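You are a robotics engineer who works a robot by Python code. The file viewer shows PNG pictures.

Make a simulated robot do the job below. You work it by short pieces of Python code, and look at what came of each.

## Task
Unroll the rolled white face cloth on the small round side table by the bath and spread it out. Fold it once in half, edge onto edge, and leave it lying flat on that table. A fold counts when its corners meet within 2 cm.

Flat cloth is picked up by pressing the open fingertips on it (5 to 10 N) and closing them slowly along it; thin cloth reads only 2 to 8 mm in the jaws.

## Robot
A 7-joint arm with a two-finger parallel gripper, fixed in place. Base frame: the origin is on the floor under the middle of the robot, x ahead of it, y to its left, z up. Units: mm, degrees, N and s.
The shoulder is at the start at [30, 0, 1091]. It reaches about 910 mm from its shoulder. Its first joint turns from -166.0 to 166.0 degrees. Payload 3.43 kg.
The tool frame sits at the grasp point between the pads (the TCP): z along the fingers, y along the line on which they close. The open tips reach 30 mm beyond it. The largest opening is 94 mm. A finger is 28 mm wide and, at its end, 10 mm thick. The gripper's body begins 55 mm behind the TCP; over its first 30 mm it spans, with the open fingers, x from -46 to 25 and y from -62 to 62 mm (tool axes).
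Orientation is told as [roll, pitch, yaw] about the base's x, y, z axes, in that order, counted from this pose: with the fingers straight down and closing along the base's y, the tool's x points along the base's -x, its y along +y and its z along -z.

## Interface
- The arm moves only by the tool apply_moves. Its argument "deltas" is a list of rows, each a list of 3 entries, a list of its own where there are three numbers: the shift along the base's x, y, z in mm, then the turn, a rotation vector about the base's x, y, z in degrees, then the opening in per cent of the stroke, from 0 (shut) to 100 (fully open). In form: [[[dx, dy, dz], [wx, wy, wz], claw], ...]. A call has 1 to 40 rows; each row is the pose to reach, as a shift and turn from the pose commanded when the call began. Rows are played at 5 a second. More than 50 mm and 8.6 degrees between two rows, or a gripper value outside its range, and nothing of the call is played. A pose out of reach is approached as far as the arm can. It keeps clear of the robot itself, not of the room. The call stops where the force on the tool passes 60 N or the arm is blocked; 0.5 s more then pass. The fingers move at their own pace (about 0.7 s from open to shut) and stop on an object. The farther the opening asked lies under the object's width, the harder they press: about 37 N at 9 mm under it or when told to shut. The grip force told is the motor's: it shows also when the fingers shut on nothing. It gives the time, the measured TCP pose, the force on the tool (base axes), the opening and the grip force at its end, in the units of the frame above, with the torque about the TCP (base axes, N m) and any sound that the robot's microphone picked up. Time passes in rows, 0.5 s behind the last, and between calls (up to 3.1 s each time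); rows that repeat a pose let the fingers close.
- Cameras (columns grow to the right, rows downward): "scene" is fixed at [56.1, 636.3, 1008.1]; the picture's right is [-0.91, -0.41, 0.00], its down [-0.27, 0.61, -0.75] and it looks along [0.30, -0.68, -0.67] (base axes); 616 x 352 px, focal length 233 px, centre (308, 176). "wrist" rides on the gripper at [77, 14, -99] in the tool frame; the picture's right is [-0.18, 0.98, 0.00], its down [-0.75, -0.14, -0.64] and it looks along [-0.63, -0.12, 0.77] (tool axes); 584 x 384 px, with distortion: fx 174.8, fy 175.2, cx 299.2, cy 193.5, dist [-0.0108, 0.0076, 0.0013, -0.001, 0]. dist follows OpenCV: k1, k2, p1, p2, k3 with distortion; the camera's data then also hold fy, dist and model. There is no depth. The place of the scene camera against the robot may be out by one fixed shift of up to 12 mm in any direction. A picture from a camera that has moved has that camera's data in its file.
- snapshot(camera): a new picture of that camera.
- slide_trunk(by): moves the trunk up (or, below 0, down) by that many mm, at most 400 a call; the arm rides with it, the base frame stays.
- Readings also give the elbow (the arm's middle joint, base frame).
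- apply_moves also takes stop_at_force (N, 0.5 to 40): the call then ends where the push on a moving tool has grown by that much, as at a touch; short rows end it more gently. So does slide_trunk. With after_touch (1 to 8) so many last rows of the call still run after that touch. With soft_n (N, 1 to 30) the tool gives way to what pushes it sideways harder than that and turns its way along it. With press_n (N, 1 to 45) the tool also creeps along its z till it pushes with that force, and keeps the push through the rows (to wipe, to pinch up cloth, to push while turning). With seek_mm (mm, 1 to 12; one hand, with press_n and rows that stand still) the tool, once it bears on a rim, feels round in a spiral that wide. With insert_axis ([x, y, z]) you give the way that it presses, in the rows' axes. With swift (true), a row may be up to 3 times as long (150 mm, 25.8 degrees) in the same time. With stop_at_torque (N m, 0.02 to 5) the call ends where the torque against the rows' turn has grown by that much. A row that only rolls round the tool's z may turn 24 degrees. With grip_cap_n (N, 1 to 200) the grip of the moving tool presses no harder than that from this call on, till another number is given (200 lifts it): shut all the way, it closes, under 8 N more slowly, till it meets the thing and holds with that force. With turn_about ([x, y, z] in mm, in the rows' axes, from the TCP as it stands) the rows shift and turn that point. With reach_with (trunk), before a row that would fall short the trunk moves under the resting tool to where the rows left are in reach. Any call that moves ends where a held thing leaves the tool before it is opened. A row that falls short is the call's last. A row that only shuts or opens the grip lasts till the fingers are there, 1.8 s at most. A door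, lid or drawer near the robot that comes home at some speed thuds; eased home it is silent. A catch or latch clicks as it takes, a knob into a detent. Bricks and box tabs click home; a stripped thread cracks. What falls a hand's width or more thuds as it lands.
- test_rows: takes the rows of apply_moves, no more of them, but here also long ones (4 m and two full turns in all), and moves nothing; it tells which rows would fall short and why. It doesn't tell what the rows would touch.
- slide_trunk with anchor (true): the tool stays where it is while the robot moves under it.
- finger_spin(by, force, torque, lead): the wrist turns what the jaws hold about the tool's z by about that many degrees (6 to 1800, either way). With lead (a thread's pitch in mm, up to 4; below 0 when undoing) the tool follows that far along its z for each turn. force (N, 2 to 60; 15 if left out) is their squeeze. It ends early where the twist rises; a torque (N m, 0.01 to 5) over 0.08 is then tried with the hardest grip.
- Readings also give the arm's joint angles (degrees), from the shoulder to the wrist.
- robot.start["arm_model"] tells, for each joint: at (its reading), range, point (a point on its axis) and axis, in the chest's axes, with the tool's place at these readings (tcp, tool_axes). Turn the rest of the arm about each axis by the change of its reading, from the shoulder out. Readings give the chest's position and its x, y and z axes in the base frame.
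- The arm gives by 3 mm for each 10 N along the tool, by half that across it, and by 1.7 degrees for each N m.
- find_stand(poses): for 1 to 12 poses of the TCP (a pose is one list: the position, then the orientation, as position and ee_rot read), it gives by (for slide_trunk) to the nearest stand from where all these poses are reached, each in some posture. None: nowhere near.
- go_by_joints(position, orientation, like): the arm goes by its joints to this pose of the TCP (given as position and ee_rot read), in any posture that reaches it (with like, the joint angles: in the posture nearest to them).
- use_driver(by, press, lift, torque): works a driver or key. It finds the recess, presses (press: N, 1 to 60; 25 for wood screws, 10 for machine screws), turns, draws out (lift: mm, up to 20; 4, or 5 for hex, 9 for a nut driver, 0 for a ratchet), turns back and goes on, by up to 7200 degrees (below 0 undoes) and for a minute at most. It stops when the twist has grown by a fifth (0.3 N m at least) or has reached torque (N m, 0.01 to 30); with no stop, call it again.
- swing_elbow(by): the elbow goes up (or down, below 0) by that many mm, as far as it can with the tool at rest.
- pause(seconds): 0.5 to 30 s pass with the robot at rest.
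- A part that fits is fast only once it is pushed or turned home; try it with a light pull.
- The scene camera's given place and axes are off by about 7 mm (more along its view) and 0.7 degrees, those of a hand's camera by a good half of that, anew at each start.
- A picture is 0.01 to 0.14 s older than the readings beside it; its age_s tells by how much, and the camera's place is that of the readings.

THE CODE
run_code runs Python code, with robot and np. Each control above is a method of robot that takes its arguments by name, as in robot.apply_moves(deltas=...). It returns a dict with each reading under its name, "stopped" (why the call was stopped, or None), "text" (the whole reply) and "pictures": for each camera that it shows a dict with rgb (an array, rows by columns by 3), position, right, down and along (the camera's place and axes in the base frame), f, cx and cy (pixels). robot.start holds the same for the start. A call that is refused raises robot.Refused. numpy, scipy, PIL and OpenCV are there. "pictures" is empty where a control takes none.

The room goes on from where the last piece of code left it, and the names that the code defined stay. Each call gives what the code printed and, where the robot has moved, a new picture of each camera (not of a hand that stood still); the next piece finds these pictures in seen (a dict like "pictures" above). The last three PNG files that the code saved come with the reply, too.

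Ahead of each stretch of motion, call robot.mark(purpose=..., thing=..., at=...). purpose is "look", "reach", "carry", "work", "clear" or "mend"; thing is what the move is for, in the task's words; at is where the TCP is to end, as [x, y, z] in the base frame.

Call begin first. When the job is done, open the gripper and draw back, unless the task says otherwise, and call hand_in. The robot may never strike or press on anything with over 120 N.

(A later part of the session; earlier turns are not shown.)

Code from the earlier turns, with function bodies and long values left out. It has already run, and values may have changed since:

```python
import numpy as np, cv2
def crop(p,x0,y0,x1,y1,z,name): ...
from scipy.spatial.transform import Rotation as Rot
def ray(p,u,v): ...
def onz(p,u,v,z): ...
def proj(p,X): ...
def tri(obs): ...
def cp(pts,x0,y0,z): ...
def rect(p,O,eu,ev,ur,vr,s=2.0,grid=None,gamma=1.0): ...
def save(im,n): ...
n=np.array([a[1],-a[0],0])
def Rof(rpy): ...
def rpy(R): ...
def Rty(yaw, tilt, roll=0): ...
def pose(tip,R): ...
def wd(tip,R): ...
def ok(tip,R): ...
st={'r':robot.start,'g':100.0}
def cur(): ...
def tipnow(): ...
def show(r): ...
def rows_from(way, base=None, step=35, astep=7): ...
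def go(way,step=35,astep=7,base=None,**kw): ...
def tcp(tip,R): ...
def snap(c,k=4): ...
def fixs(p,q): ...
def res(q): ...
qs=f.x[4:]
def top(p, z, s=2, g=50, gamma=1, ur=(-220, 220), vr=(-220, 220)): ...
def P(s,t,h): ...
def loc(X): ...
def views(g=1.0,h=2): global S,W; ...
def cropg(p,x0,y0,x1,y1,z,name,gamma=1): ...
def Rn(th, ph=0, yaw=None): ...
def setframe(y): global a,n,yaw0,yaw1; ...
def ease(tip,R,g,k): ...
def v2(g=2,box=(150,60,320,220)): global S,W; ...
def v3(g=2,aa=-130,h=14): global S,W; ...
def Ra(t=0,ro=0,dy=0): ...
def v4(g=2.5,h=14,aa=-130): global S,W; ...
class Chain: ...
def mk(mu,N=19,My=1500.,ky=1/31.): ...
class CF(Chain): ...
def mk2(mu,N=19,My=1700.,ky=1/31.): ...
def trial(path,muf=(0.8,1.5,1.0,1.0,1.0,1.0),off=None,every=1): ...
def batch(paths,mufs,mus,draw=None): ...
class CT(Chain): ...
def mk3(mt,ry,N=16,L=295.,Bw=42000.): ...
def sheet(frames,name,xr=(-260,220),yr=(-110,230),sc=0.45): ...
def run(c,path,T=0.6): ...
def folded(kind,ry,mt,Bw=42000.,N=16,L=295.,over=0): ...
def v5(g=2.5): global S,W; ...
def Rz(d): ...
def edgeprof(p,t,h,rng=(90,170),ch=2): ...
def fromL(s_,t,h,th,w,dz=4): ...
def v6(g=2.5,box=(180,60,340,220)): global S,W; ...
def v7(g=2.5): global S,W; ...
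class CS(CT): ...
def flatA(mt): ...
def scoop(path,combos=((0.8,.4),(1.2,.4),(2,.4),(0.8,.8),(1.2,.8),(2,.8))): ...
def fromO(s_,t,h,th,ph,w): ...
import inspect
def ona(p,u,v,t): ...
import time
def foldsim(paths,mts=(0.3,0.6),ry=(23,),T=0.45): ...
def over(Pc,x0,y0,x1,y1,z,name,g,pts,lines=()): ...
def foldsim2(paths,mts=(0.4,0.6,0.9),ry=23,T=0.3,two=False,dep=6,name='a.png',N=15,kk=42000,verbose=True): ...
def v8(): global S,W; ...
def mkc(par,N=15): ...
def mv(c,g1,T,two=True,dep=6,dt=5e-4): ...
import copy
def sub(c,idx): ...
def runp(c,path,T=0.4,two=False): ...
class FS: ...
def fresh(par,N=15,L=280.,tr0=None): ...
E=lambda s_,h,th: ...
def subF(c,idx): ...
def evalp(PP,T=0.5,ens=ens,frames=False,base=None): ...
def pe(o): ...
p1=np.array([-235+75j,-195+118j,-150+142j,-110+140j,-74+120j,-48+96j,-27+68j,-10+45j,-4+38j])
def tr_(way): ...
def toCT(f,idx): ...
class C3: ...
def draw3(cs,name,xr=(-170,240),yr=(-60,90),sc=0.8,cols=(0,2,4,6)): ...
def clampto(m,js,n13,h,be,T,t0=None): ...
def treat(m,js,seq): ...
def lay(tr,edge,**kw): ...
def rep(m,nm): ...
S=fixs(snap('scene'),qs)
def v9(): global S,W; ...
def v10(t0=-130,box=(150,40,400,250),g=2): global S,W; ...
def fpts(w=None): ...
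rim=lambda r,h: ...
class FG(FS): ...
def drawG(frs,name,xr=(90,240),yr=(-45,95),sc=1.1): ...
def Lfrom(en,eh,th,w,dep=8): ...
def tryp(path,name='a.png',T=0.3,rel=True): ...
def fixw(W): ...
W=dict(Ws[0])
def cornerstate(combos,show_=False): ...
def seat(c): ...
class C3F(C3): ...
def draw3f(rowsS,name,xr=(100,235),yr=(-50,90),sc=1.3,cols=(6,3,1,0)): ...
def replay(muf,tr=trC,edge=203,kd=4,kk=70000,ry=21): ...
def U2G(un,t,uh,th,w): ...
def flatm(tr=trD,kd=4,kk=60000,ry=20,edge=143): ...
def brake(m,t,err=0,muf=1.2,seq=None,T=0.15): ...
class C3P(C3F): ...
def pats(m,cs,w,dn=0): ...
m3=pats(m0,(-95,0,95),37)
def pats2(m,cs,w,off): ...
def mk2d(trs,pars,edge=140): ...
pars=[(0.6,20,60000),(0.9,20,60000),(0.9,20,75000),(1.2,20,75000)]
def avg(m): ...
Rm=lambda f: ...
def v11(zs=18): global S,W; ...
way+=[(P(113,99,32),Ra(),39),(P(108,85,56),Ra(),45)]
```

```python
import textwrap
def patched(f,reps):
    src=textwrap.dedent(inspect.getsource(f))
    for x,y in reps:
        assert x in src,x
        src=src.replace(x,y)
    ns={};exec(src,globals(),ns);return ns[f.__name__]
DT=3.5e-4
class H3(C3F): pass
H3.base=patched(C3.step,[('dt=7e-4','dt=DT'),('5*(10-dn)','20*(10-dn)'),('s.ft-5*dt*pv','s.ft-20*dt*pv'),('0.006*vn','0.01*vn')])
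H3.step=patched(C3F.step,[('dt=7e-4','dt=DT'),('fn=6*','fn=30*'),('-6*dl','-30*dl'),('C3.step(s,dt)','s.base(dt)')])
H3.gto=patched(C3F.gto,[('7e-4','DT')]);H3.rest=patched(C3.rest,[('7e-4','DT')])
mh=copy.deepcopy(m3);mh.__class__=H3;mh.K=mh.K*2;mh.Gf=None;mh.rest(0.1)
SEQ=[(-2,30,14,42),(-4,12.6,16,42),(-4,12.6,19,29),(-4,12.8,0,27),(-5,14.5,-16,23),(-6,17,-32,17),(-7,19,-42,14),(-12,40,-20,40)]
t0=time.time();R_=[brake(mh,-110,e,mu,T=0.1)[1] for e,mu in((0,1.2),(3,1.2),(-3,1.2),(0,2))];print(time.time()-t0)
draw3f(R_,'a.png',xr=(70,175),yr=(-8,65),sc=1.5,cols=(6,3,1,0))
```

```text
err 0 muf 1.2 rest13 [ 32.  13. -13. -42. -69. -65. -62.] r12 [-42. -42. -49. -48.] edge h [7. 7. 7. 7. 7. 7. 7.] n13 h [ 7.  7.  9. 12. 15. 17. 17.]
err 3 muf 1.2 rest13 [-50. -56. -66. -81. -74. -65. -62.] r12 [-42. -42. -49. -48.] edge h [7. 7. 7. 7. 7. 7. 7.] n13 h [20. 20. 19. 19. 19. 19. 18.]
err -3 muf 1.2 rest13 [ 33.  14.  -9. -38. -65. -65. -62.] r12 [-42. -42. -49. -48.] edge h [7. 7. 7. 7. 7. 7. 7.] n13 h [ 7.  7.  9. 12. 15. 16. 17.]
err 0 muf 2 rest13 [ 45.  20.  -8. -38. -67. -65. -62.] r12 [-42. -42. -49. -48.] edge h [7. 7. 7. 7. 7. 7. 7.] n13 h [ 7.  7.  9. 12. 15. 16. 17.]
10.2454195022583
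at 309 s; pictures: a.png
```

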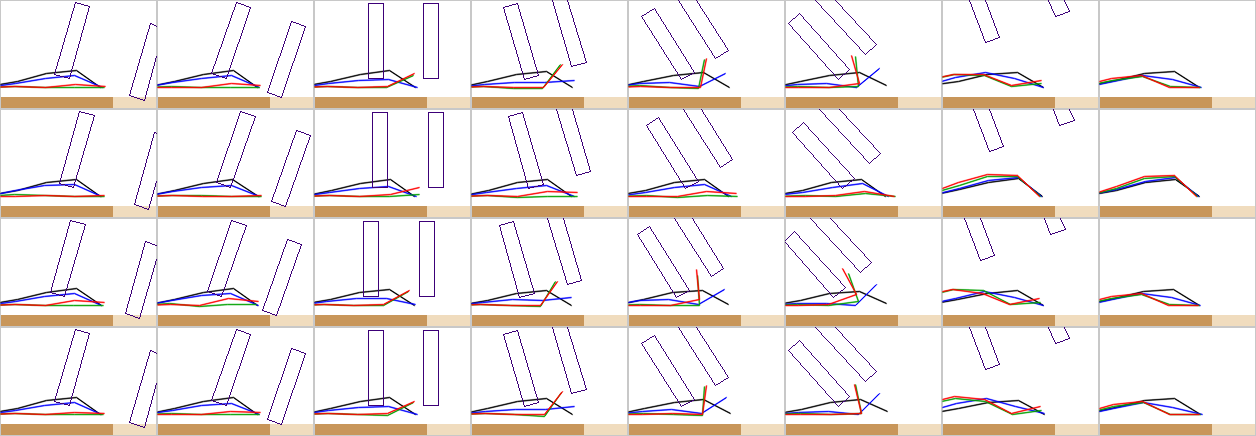

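```python
for nm,t11,t12,t13 in(('pats',-40,-46,-67),('13',-40,-44,0),('13+',-40,-44,20),('13,12',-40,-10,0),('13,12,11',-15,-10,0),('12',-40,10,-60)):
    tr=avg(m3);tr[10:]=np.radians([t11,t12,t13]);base=mk2d([tr]*4,pars);print(nm,'arch',(base.z[:,-5:].imag.max(1)-7).round())
    p4=np.array([-235+75j,-195+118j,-150+146j,-105+146j,-65+128j,-38+100j,-17+70j,-3+42j,0+32j])
    o,fr,cc=evalp([p1,p4],ens=[0,1,2,3],base=base,frames=True);pe(o);globals()['fr_'+nm[:5].replace(',','_').replace('+','p')+str(len(nm))]=fr[-1]
    R_=globals().setdefault('RR',[]);R_.append(fr[-1][[1,5]])
sheet(RR[-6:],'a.png',(-20,170),(-10,50),2.5)
```

```text
pats arch [11. 10. 11. 10.]
0 mis [-6, -7, -7, -7] dz [30, 27, 31, 29] amax [14, 12, 15, 13] hmax [37, 33, 38, 35] slide [0, 0, 0, 0] arch [14, 11, 14, 13]
1 mis [-7, -7, -4, -7] dz [27, 27, 33, 29] amax [16, 12, 16, 14] hmax [34, 34, 40, 36] slide [6, 0, 0, 0] arch [11, 12, 16, 13]
13 arch [4. 3. 4. 4.]
0 mis [-11, -11, -12, -12] dz [14, 14, 16, 16] amax [5, 4, 5, 5] hmax [27, 27, 27, 27] slide [3, 0, 0, 0] arch [3, 3, 4, 4]
1 mis [-10, -11, -12, -12] dz [14, 14, 16, 16] amax [5, 5, 6, 5] hmax [27, 27, 27, 27] slide [5, 1, 1, 0] arch [3, 3, 3, 3]
13+ arch [6. 6. 7. 7.]
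0 mis [-10, -10, -11, -11] dz [15, 16, 18, 18] amax [8, 7, 10, 8] hmax [28, 28, 29, 29] slide [2, 0, 0, 0] arch [5, 5, 6, 6]
1 mis [-10, -10, -11, -11] dz [15, 15, 17, 17] amax [9, 8, 10, 8] hmax [28, 28, 28, 29] slide [4, 1, 1, 0] arch [5, 5, 5, 6]
13,12 arch [2. 2. 3. 3.]
0 mis [-11, -11, -12, -12] dz [13, 13, 13, 13] amax [3, 3, 5, 4] hmax [26, 26, 26, 26] slide [3, 0, 0, 0] arch [1, 1, 2, 2]
1 mis [-10, -11, -12, -12] dz [13, 13, 13, 13] amax [3, 3, 5, 4] hmax [26, 26, 26, 26] slide [5, 0, 0, 0] arch [1, 1, 2, 2]
13,12,11 arch [1. 1. 2. 2.]
0 mis [-11, -11, -12, -12] dz [13, 13, 13, 13] amax [0, 0, 0, 0] hmax [25, 25, 25, 25] slide [3, 0, 0, 0] arch [0, 0, 0, 0]
1 mis [-10, -11, -12, -12] dz [13, 13, 13, 13] amax [0, 0, 0, 0] hmax [25, 25, 25, 25] slide [5, 0, 0, 0] arch [0, 0, 0, 0]
12 arch [7. 7. 7. 7.]
0 mis [-8, -8, -9, -9] dz [23, 23, 23, 22] amax [8, 8, 8, 8] hmax [29, 30, 30, 29] slide [1, 0, 0, 0] arch [7, 8, 8, 7]
1 mis [-7, -7, -9, -10] dz [23, 23, 23, 22] amax [9, 8, 8, 8] hmax [30, 30, 30, 29] slide [2, 0, 0, 0] arch [8, 8, 8, 7]
at 309 s; pictures: a.png
```

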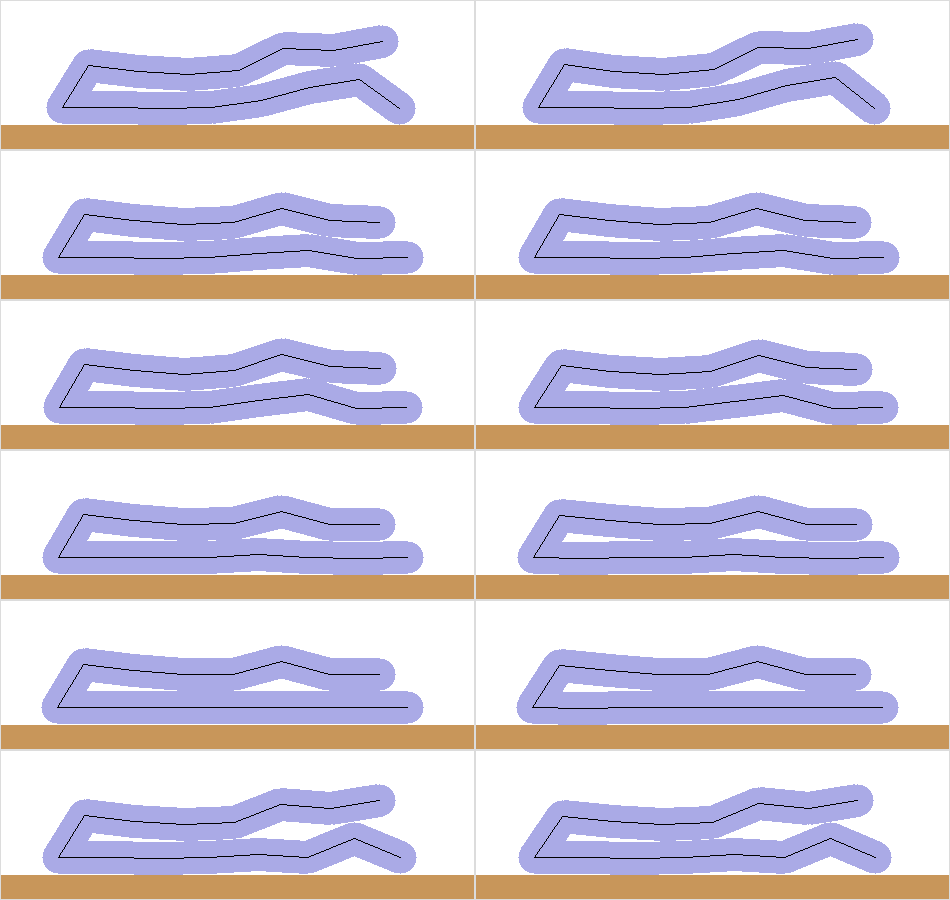

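```python
def fromU(un,t,uh,th,w):
    R=Rn(th,0);return (P(un,t,uh)-R[:,1]*w/2,R,w/0.94)
t=108
way=[(P(118,98,54),Rz(-45)@Rn(6,0),36),fromU(116,t,36,12,34),fromU(116,t,22,13,34),fromU(114,t,12,13.5,34)+(3,)]
print(robot.test_rows(deltas=rows_from(way+[fromU(112,t,17,-36,15)],None,45,8))['text'])
robot.mark(purpose='work',thing='face cloth: bend the curled edge back',at=tcp(*way[-1][:2]))
go(way,step=12,astep=8)
def v12(t,g=2.2):
    global W,S
    W=fixw(snap('wrist'));W['cx']+=1.5;S=fixs(snap('scene'),qs)
    p,R=cur();w=st['r']['grip_width'];print('U',loc(tipnow()+R[:,1]*w/2),'L',loc(tipnow()-R[:,1]*w/2))
    cropg(W,215,60,375,220,6,'a.png',g)
    save(top(W,449+13.5,7,10,g,ur=(85,175),vr=(t-70,t+35)),'b.png')
v12(t)
```

```text
every row is in reach
{'stopped': None, 'clock': 312.4, 'position': [542.8, -46.7, 486.9], 'ee_rot': [13.6, 0.0, -32.2], 'force': [-1.1, -0.7, 5.2], 'moment': [0.03, -0.04, 0.0], 'grip_width': 34.1, 'gripper_force': 0.0, 'joint angles': [42.0, 96.9, 46.1, 80.9, 96.0, -32.9, -111.1], 'trunk travel left (down, up)': [-1.0, 589.0]} tip [546.6 -40.7 457.7]
U [114.  108.1  12.8] L [147.1 108.    4.7]
at 312 s; pictures: scene, wrist, a.png, b.png
```

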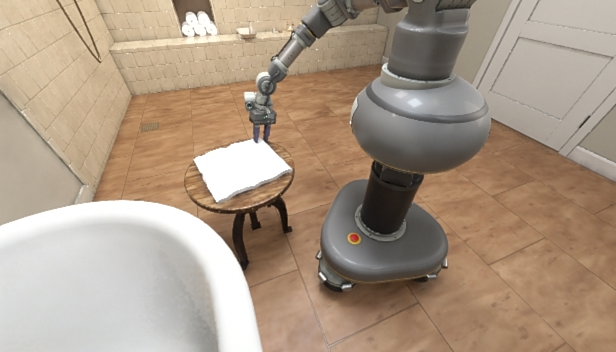

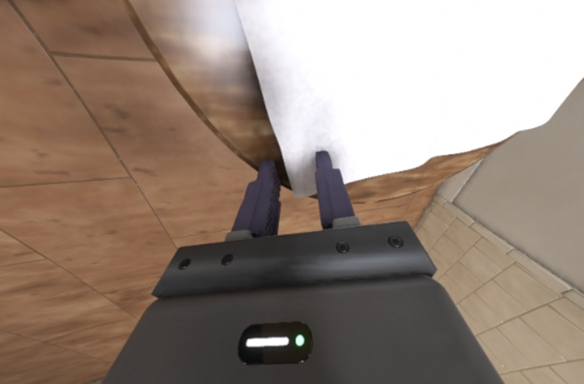

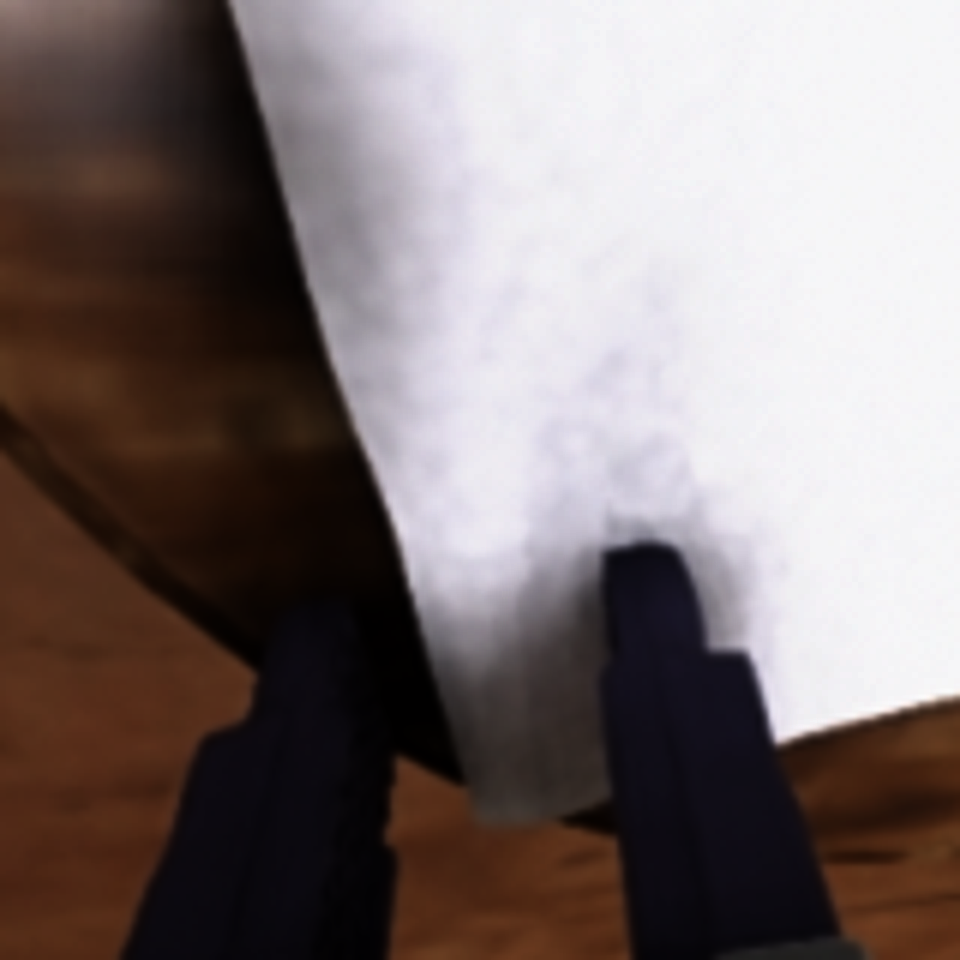

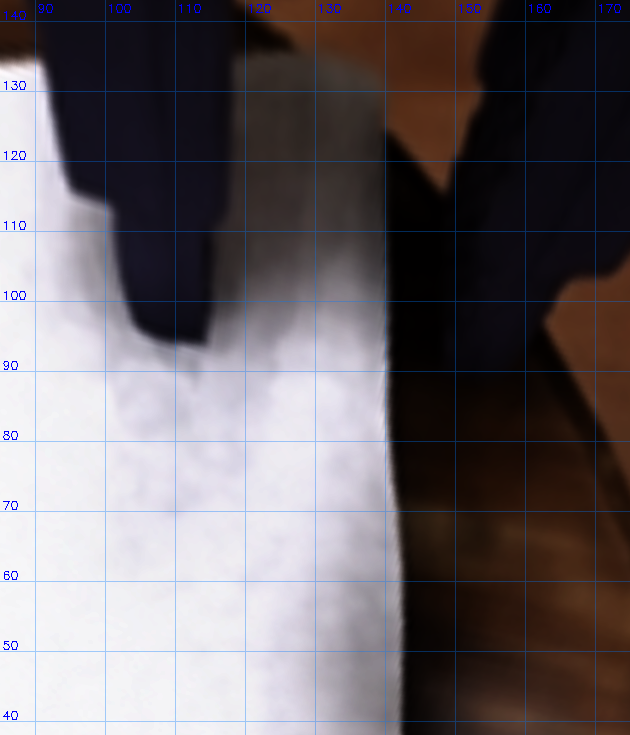

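```python
def ww(item,w): return (item[0],item[1],w/0.94)
def uh(th): return 12.3+8*max(0,-np.sin(np.radians(th)))
def rock(un,t,seq):
    # seq: (theta, width for the geometry, width ordered now)
    out=[]
    for th,wg,wo in seq: out.append(ww(fromU(un,t,uh(th),th,wg),wo))
    return out
def go_steps(way,**kw):
    # one row per item, the opening ordered in steps
    p0,Rb=cur();rows=[[[float(x) for x in np.array(w_[0])-30*w_[1][:,2]-p0],[float(x) for x in Rot.from_matrix(w_[1]@Rb.T).as_rotvec(degrees=True)],float(w_[2])] for w_ in way]
    r=robot.apply_moves(deltas=rows,**kw);st['g']=way[-1][2];return show(r)
A1=[(13.5,28.5,28),(14.5,28,28),(15,28,28),(15,28,28),(11,28,28),(7,28,28),(3,27,24.6),(-1,25.5,24.6),(-5,24.6,24.6),(-9,24.6,24.6)]
way=rock(116.6,t,A1);way=[(w_[0]+[0,0,0.7],)+w_[1:] for w_ in way]
go_steps(way)
v12(t)
```

```text
{'stopped': None, 'clock': 314.8, 'position': [550.0, -36.7, 496.0], 'ee_rot': [-8.8, 0.0, -32.1], 'force': [-0.1, -1.0, 4.7], 'moment': [0.02, -0.04, -0.02], 'grip_width': 23.8, 'gripper_force': 0.0, 'joint angles': [26.6, 94.6, 42.4, 71.5, 99.8, -52.1, -104.3], 'trunk travel left (down, up)': [-1.0, 589.0]} tip [547.6 -40.6 466.4]
U [118.1 108.8  15.5] L [141.6 108.8  19.2]
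at 315 s; pictures: scene, wrist, a.png, b.png
```

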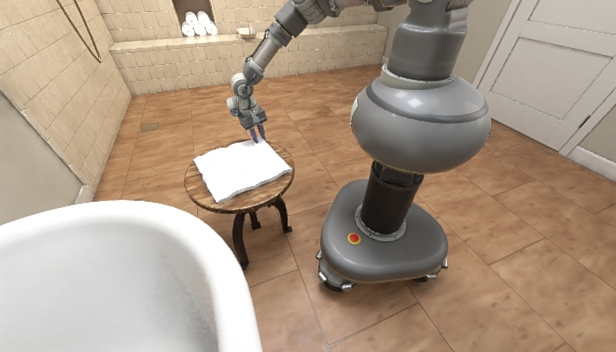

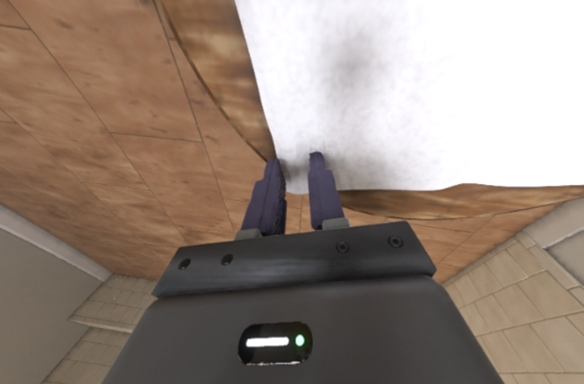

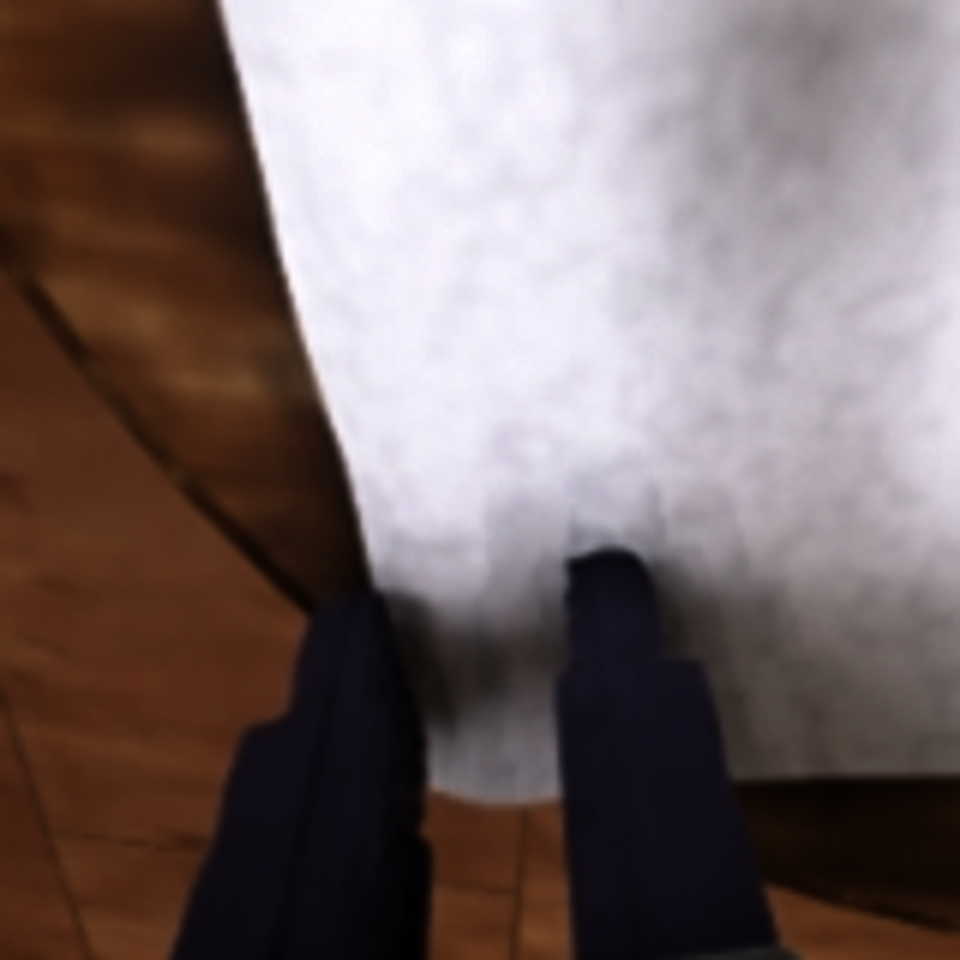

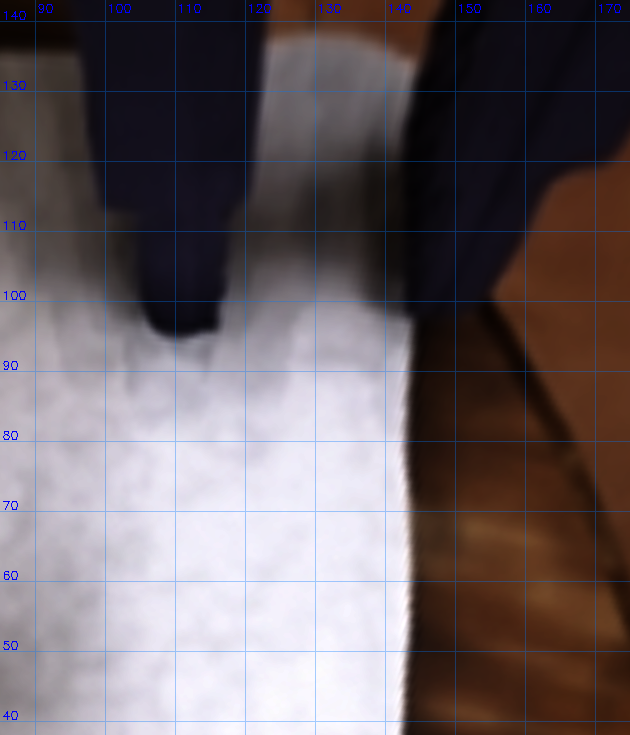

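```python
way=[fromU(118,t,27,-2,31),fromU(121,t,27,10,31),fromU(122,t,19,14,31),fromU(121,t,11.3,15.5,31)+(3,)]
go(way,step=10,astep=6)
v12(t)
```

```text
{'stopped': None, 'clock': 317.2, 'position': [540.6, -50.8, 486.5], 'ee_rot': [15.3, 0.1, -31.8], 'force': [-2.6, 1.5, 11.9], 'moment': [0.03, 0.15, 0.04], 'grip_width': 31.0, 'gripper_force': 0.7, 'joint angles': [43.6, 97.2, 46.1, 81.6, 96.6, -31.2, -113.3], 'trunk travel left (down, up)': [-1.0, 589.0]} tip [544.7 -44.  457.6]
U [119.4 108.2  12.7] L [149.3 108.3   4.5]
at 317 s; pictures: scene, wrist, a.png, b.png
```

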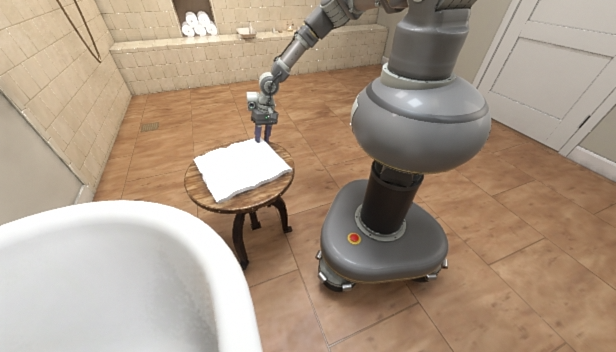

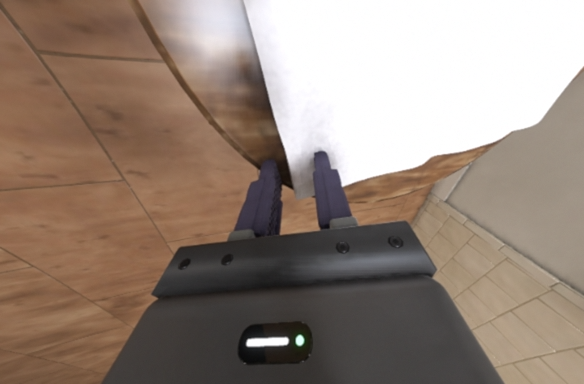

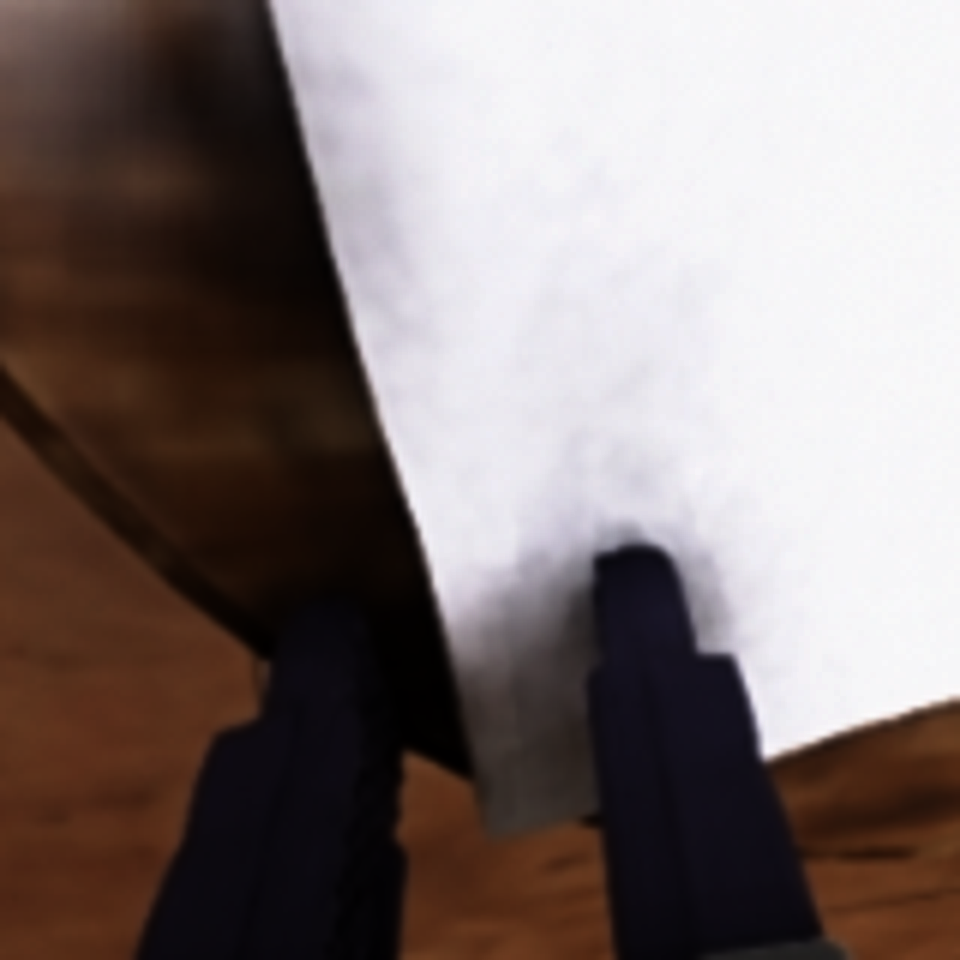

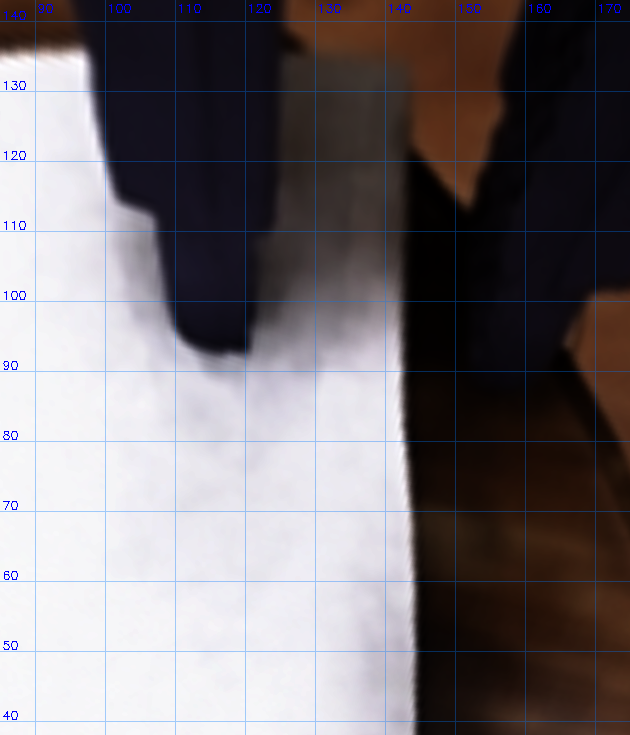

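```python
def uh(th): return 12.7+10*max(0,-np.sin(np.radians(th)))
def up(way,dz): return [(np.array(w_[0])+[0,0,dz],)+tuple(w_[1:]) for w_ in way]
A1=[(15.3,26,26)]*4+[(12,26,26),(9.5,26,22.6),(9,26,22.6),(9,24,22.6),(9,22.6,22.6),(5,22.6,22.6),(1,22.6,22.6),(-2,22.6,22.6)]
go_steps(up(rock(121.8,t,A1),2.0))
v12(t)
```

```text
{'stopped': None, 'clock': 320.0, 'position': [544.8, -42.0, 492.0], 'ee_rot': [-1.6, 0.0, -32.2], 'force': [-1.1, -0.1, 5.0], 'moment': [0.06, -0.02, 0.01], 'grip_width': 22.3, 'gripper_force': 0.1, 'joint angles': [31.7, 94.0, 42.7, 76.4, 98.1, -44.8, -104.7], 'trunk travel left (down, up)': [-1.0, 589.0]} tip [544.4 -42.7 462. ]
U [122.2 107.3  12.7] L [144.5 107.2  13.3]
at 320 s; pictures: scene, wrist, a.png, b.png
```

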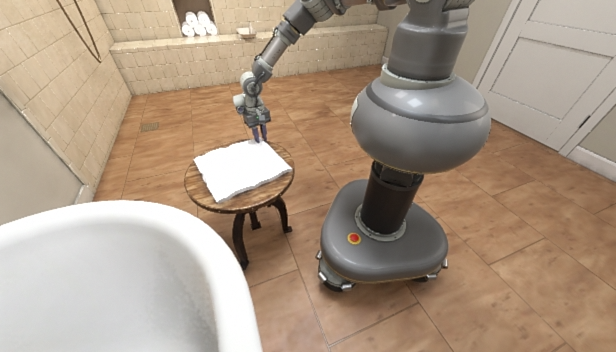

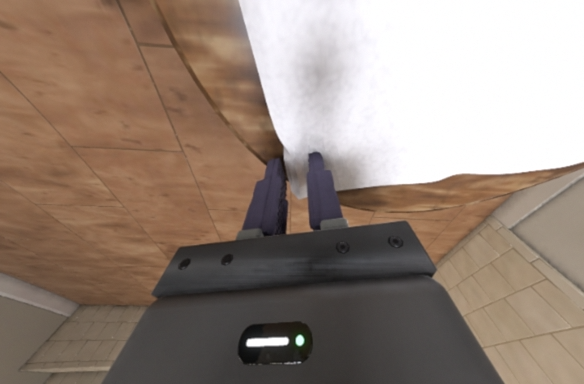

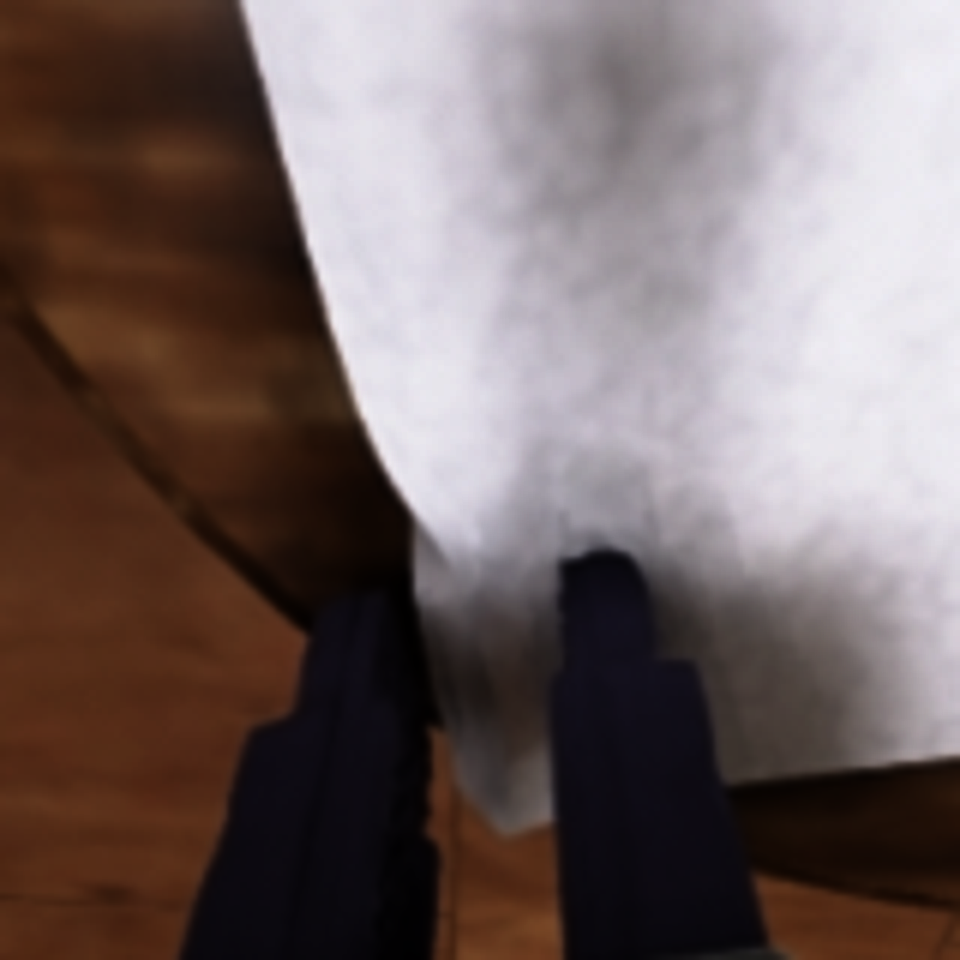

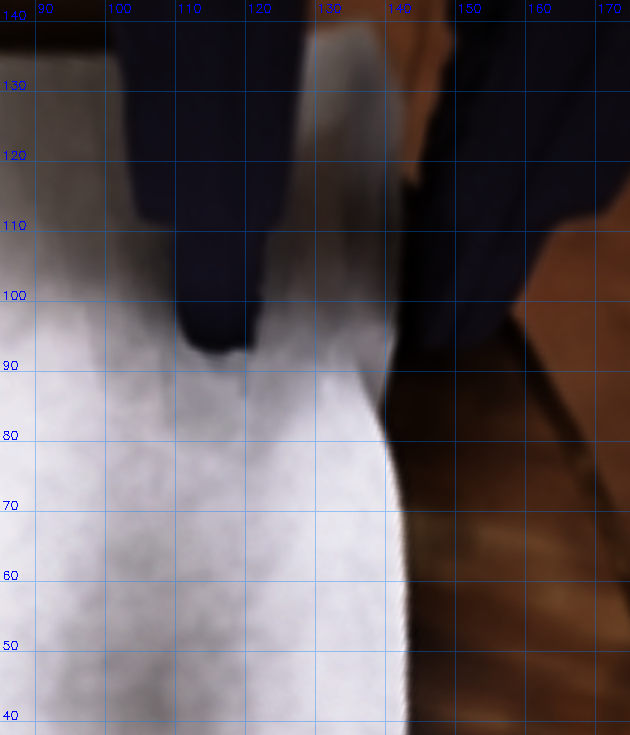

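```python
A2=[(-4,22.6,19.2),(-5,22.6,19.2),(-5,21,19.2),(-5,19.2,19.2),(-9,19.2,19.2),(-12,19.2,15.9),(-13,19.2,15.9),(-13,17.5,15.9),(-13,15.9,15.9),(-17,15.9,15.9),(-20,15.9,12.6),(-21,15.9,12.6),(-21,14.2,12.6),(-21,12.6,12.6),(-24,12.6,12.6)]
go_steps(up(rock(122,t,A2),0.0))
v12(t)
```

```text
{'stopped': None, 'clock': 323.4, 'position': [554.1, -27.9, 496.1], 'ee_rot': [-24.4, 0.1, -31.6], 'force': [-1.1, 0.1, 3.0], 'moment': [-0.01, 0.04, 0.01], 'grip_width': 12.1, 'gripper_force': 0.1, 'joint angles': [15.6, 97.9, 40.0, 58.2, 104.3, -67.2, -106.7], 'trunk travel left (down, up)': [-1.0, 589.0]} tip [547.6 -38.4 468.8]
U [122.5 107.6  17.3] L [133.6 107.7  22.3]
at 323 s; pictures: scene, wrist, a.png, b.png
```

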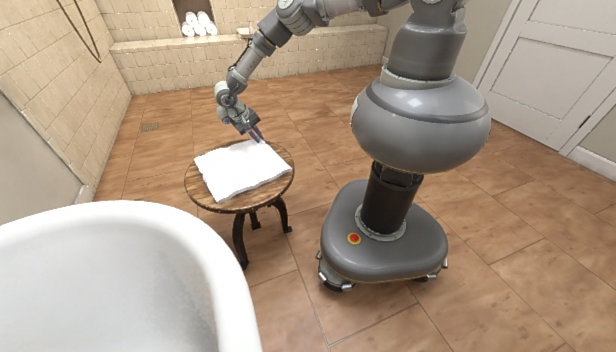

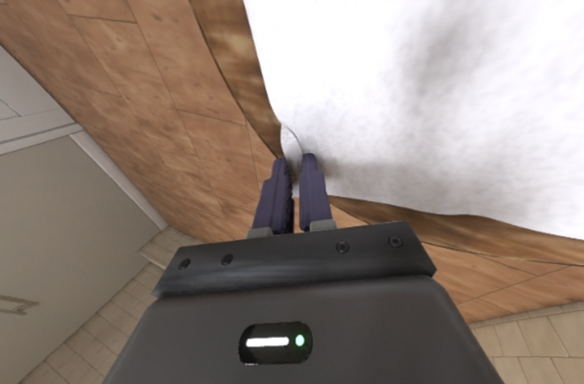

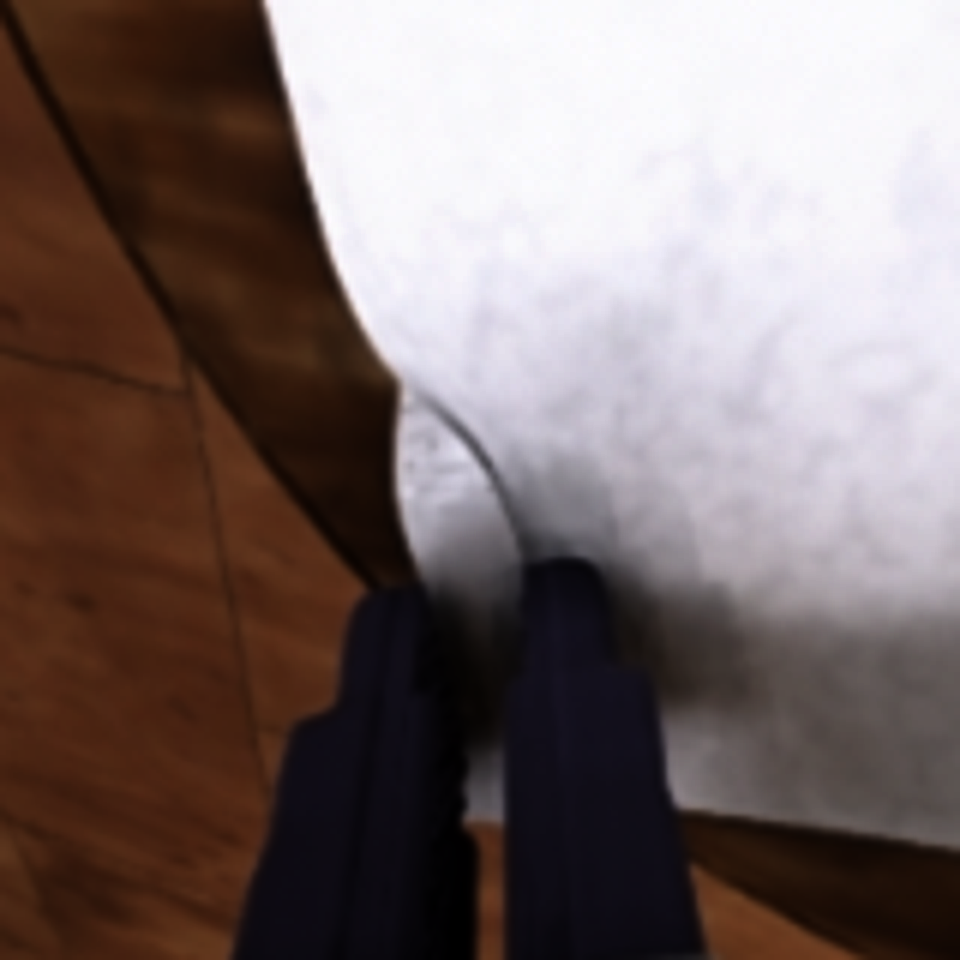

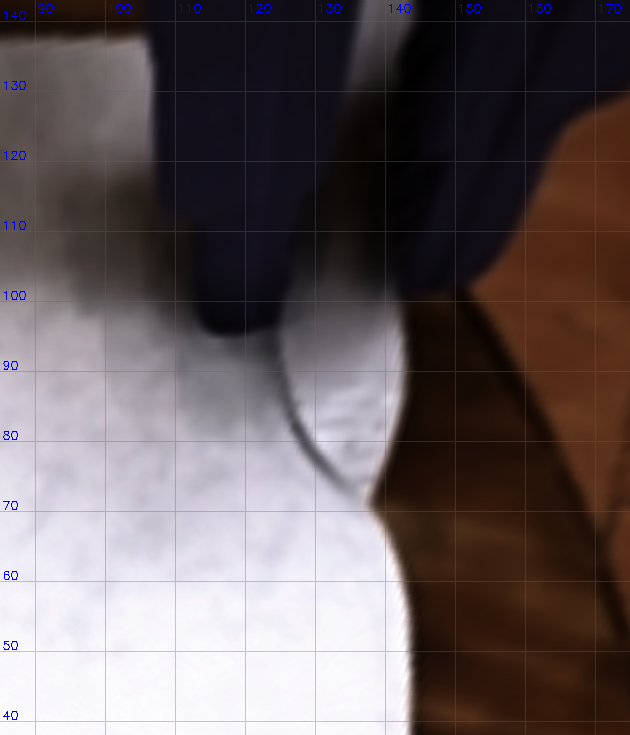

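```python
way=[fromU(121,t,22,-20,22),fromU(118,t-4,38,-8,31),fromU(120,55,44,6,31),fromU(121,8,36,14,31)]
robot.mark(purpose='work',thing='face cloth: bend the curled edge back',at=tcp(*fromU(120,6,12,15,31)[:2]))
go(way,step=18,astep=7)
v12(6)
cropg(W,150,0,420,240,4,'a.png',3)
save(top(W,449+15,3.5,10,3,ur=(60,190),vr=(-80,160)),'b.png')
cropg(S,225,125,300,185,13,'c.png',3)
```

```text
{'stopped': None, 'clock': 325.7, 'position': [456.1, 0.1, 508.8], 'ee_rot': [13.7, -0.2, -32.1], 'force': [0.3, 0.0, -0.4], 'moment': [0.01, -0.02, -0.03], 'grip_width': 31.0, 'gripper_force': 0.1, 'joint angles': [42.1, 89.3, 39.8, 103.9, 69.1, -28.2, -74.7], 'trunk travel left (down, up)': [-1.0, 589.0]} tip [460.    6.1 479.7]
U [121.7   9.8  34.3] L [151.8   9.8  27. ]
at 326 s; pictures: scene, wrist, a.png, b.png, c.png
```

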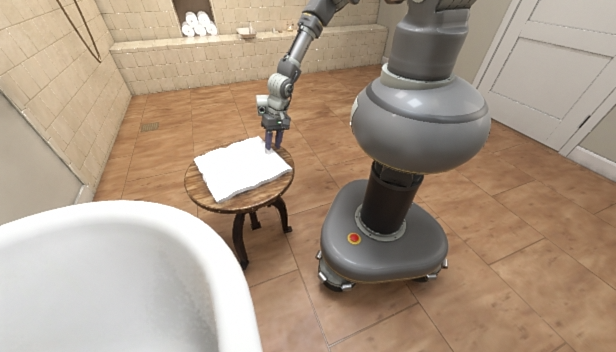

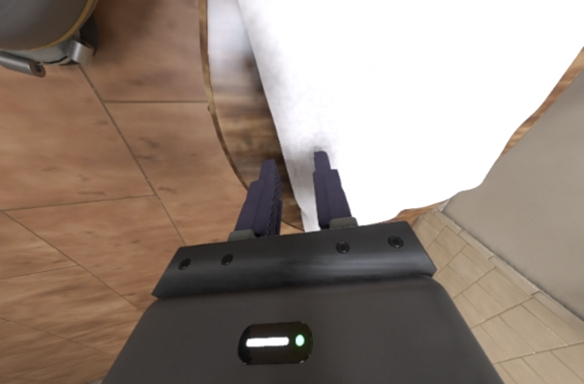

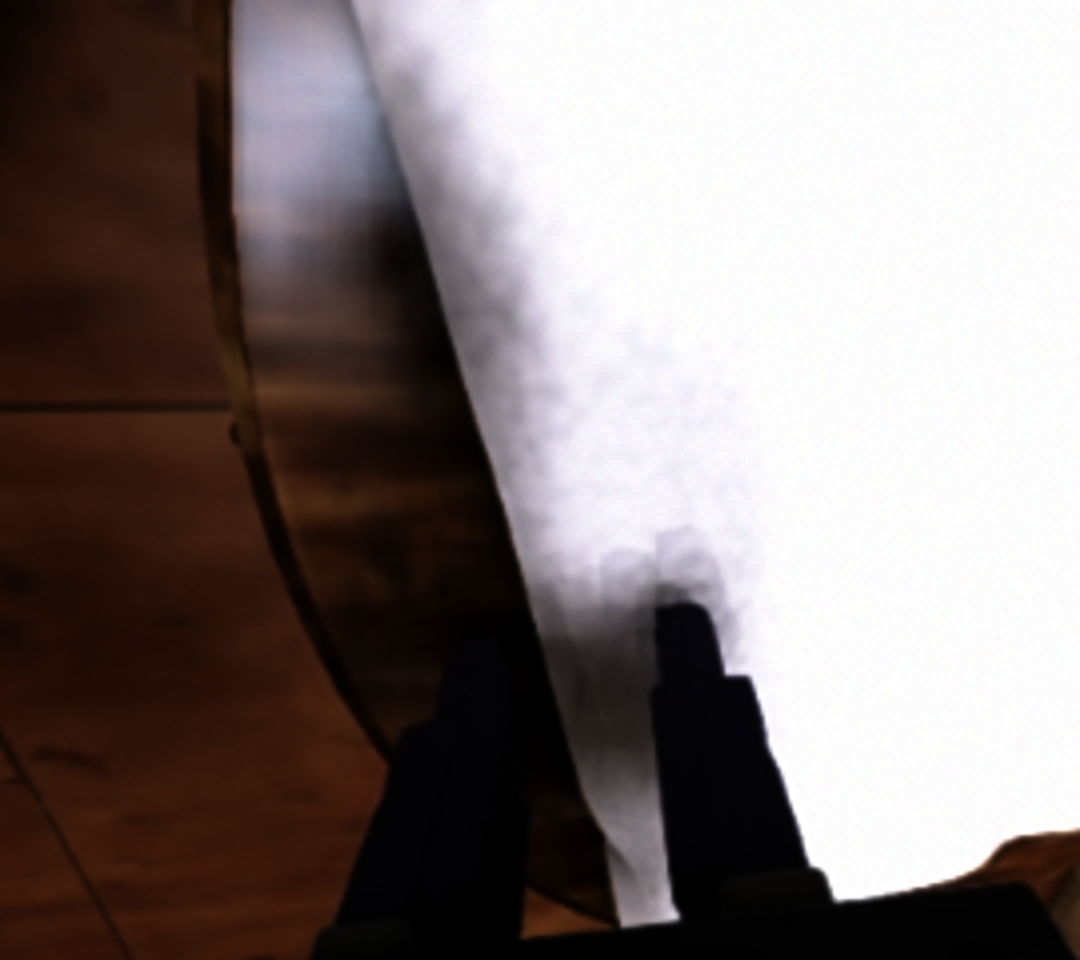

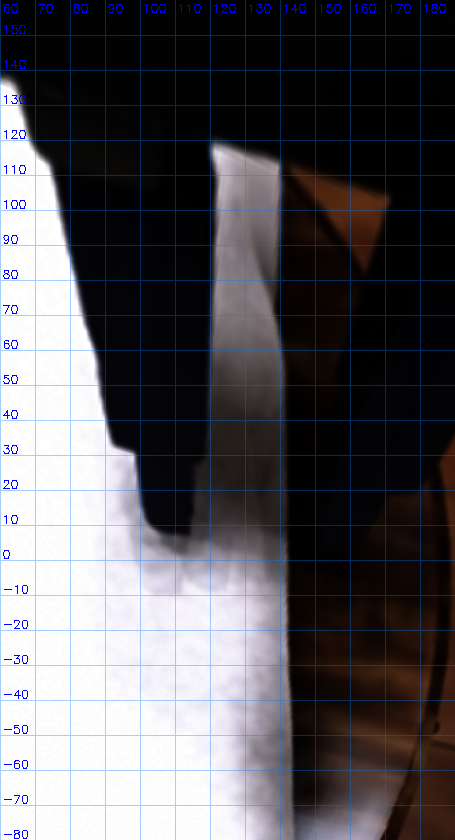

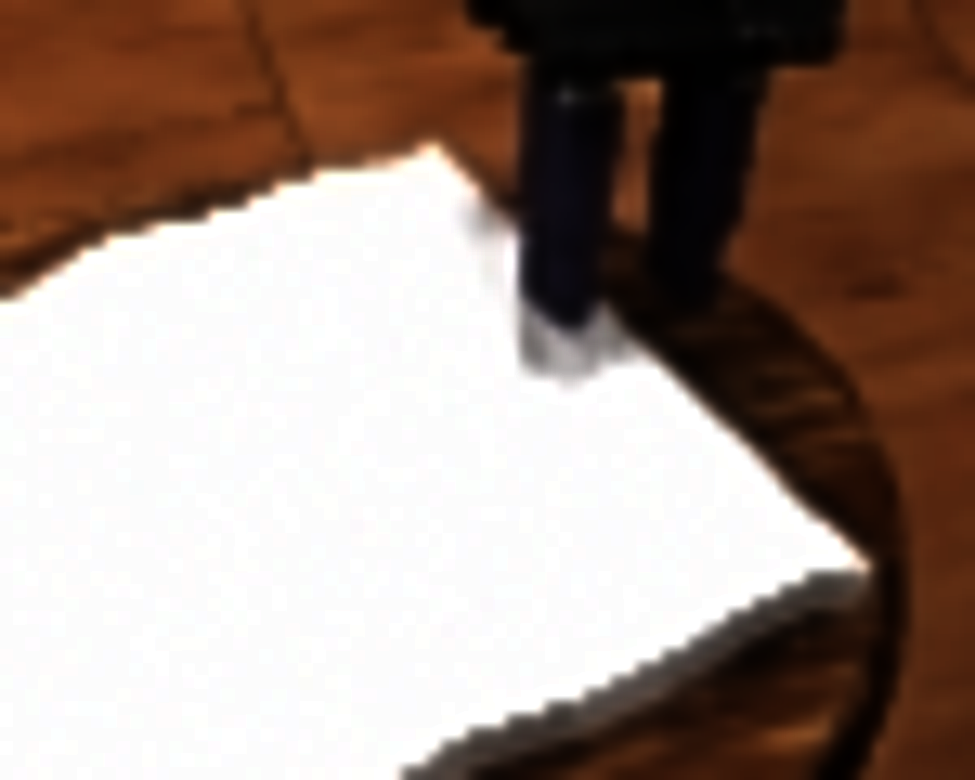

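```python
t=6
way=[fromU(122,t,24,15,31),fromU(120.3,t,11.8,15.2,31)+(3,)]
go(way,step=10,astep=6)
v12(t)
```

```text
{'stopped': None, 'clock': 327.1, 'position': [452.9, 5.3, 486.9], 'ee_rot': [15.2, 0.2, -32.1], 'force': [0.1, 0.0, 1.5], 'moment': [0.02, 0.01, 0.01], 'grip_width': 31.0, 'gripper_force': 0.5, 'joint angles': [42.6, 92.9, 39.2, 101.5, 66.3, -26.7, -74.7], 'trunk travel left (down, up)': [-1.0, 589.0]} tip [457.   12.  457.9]
U [118.3   4.2  13. ] L [148.2   4.1   4.9]
at 327 s; pictures: scene, wrist, a.png, b.png
```

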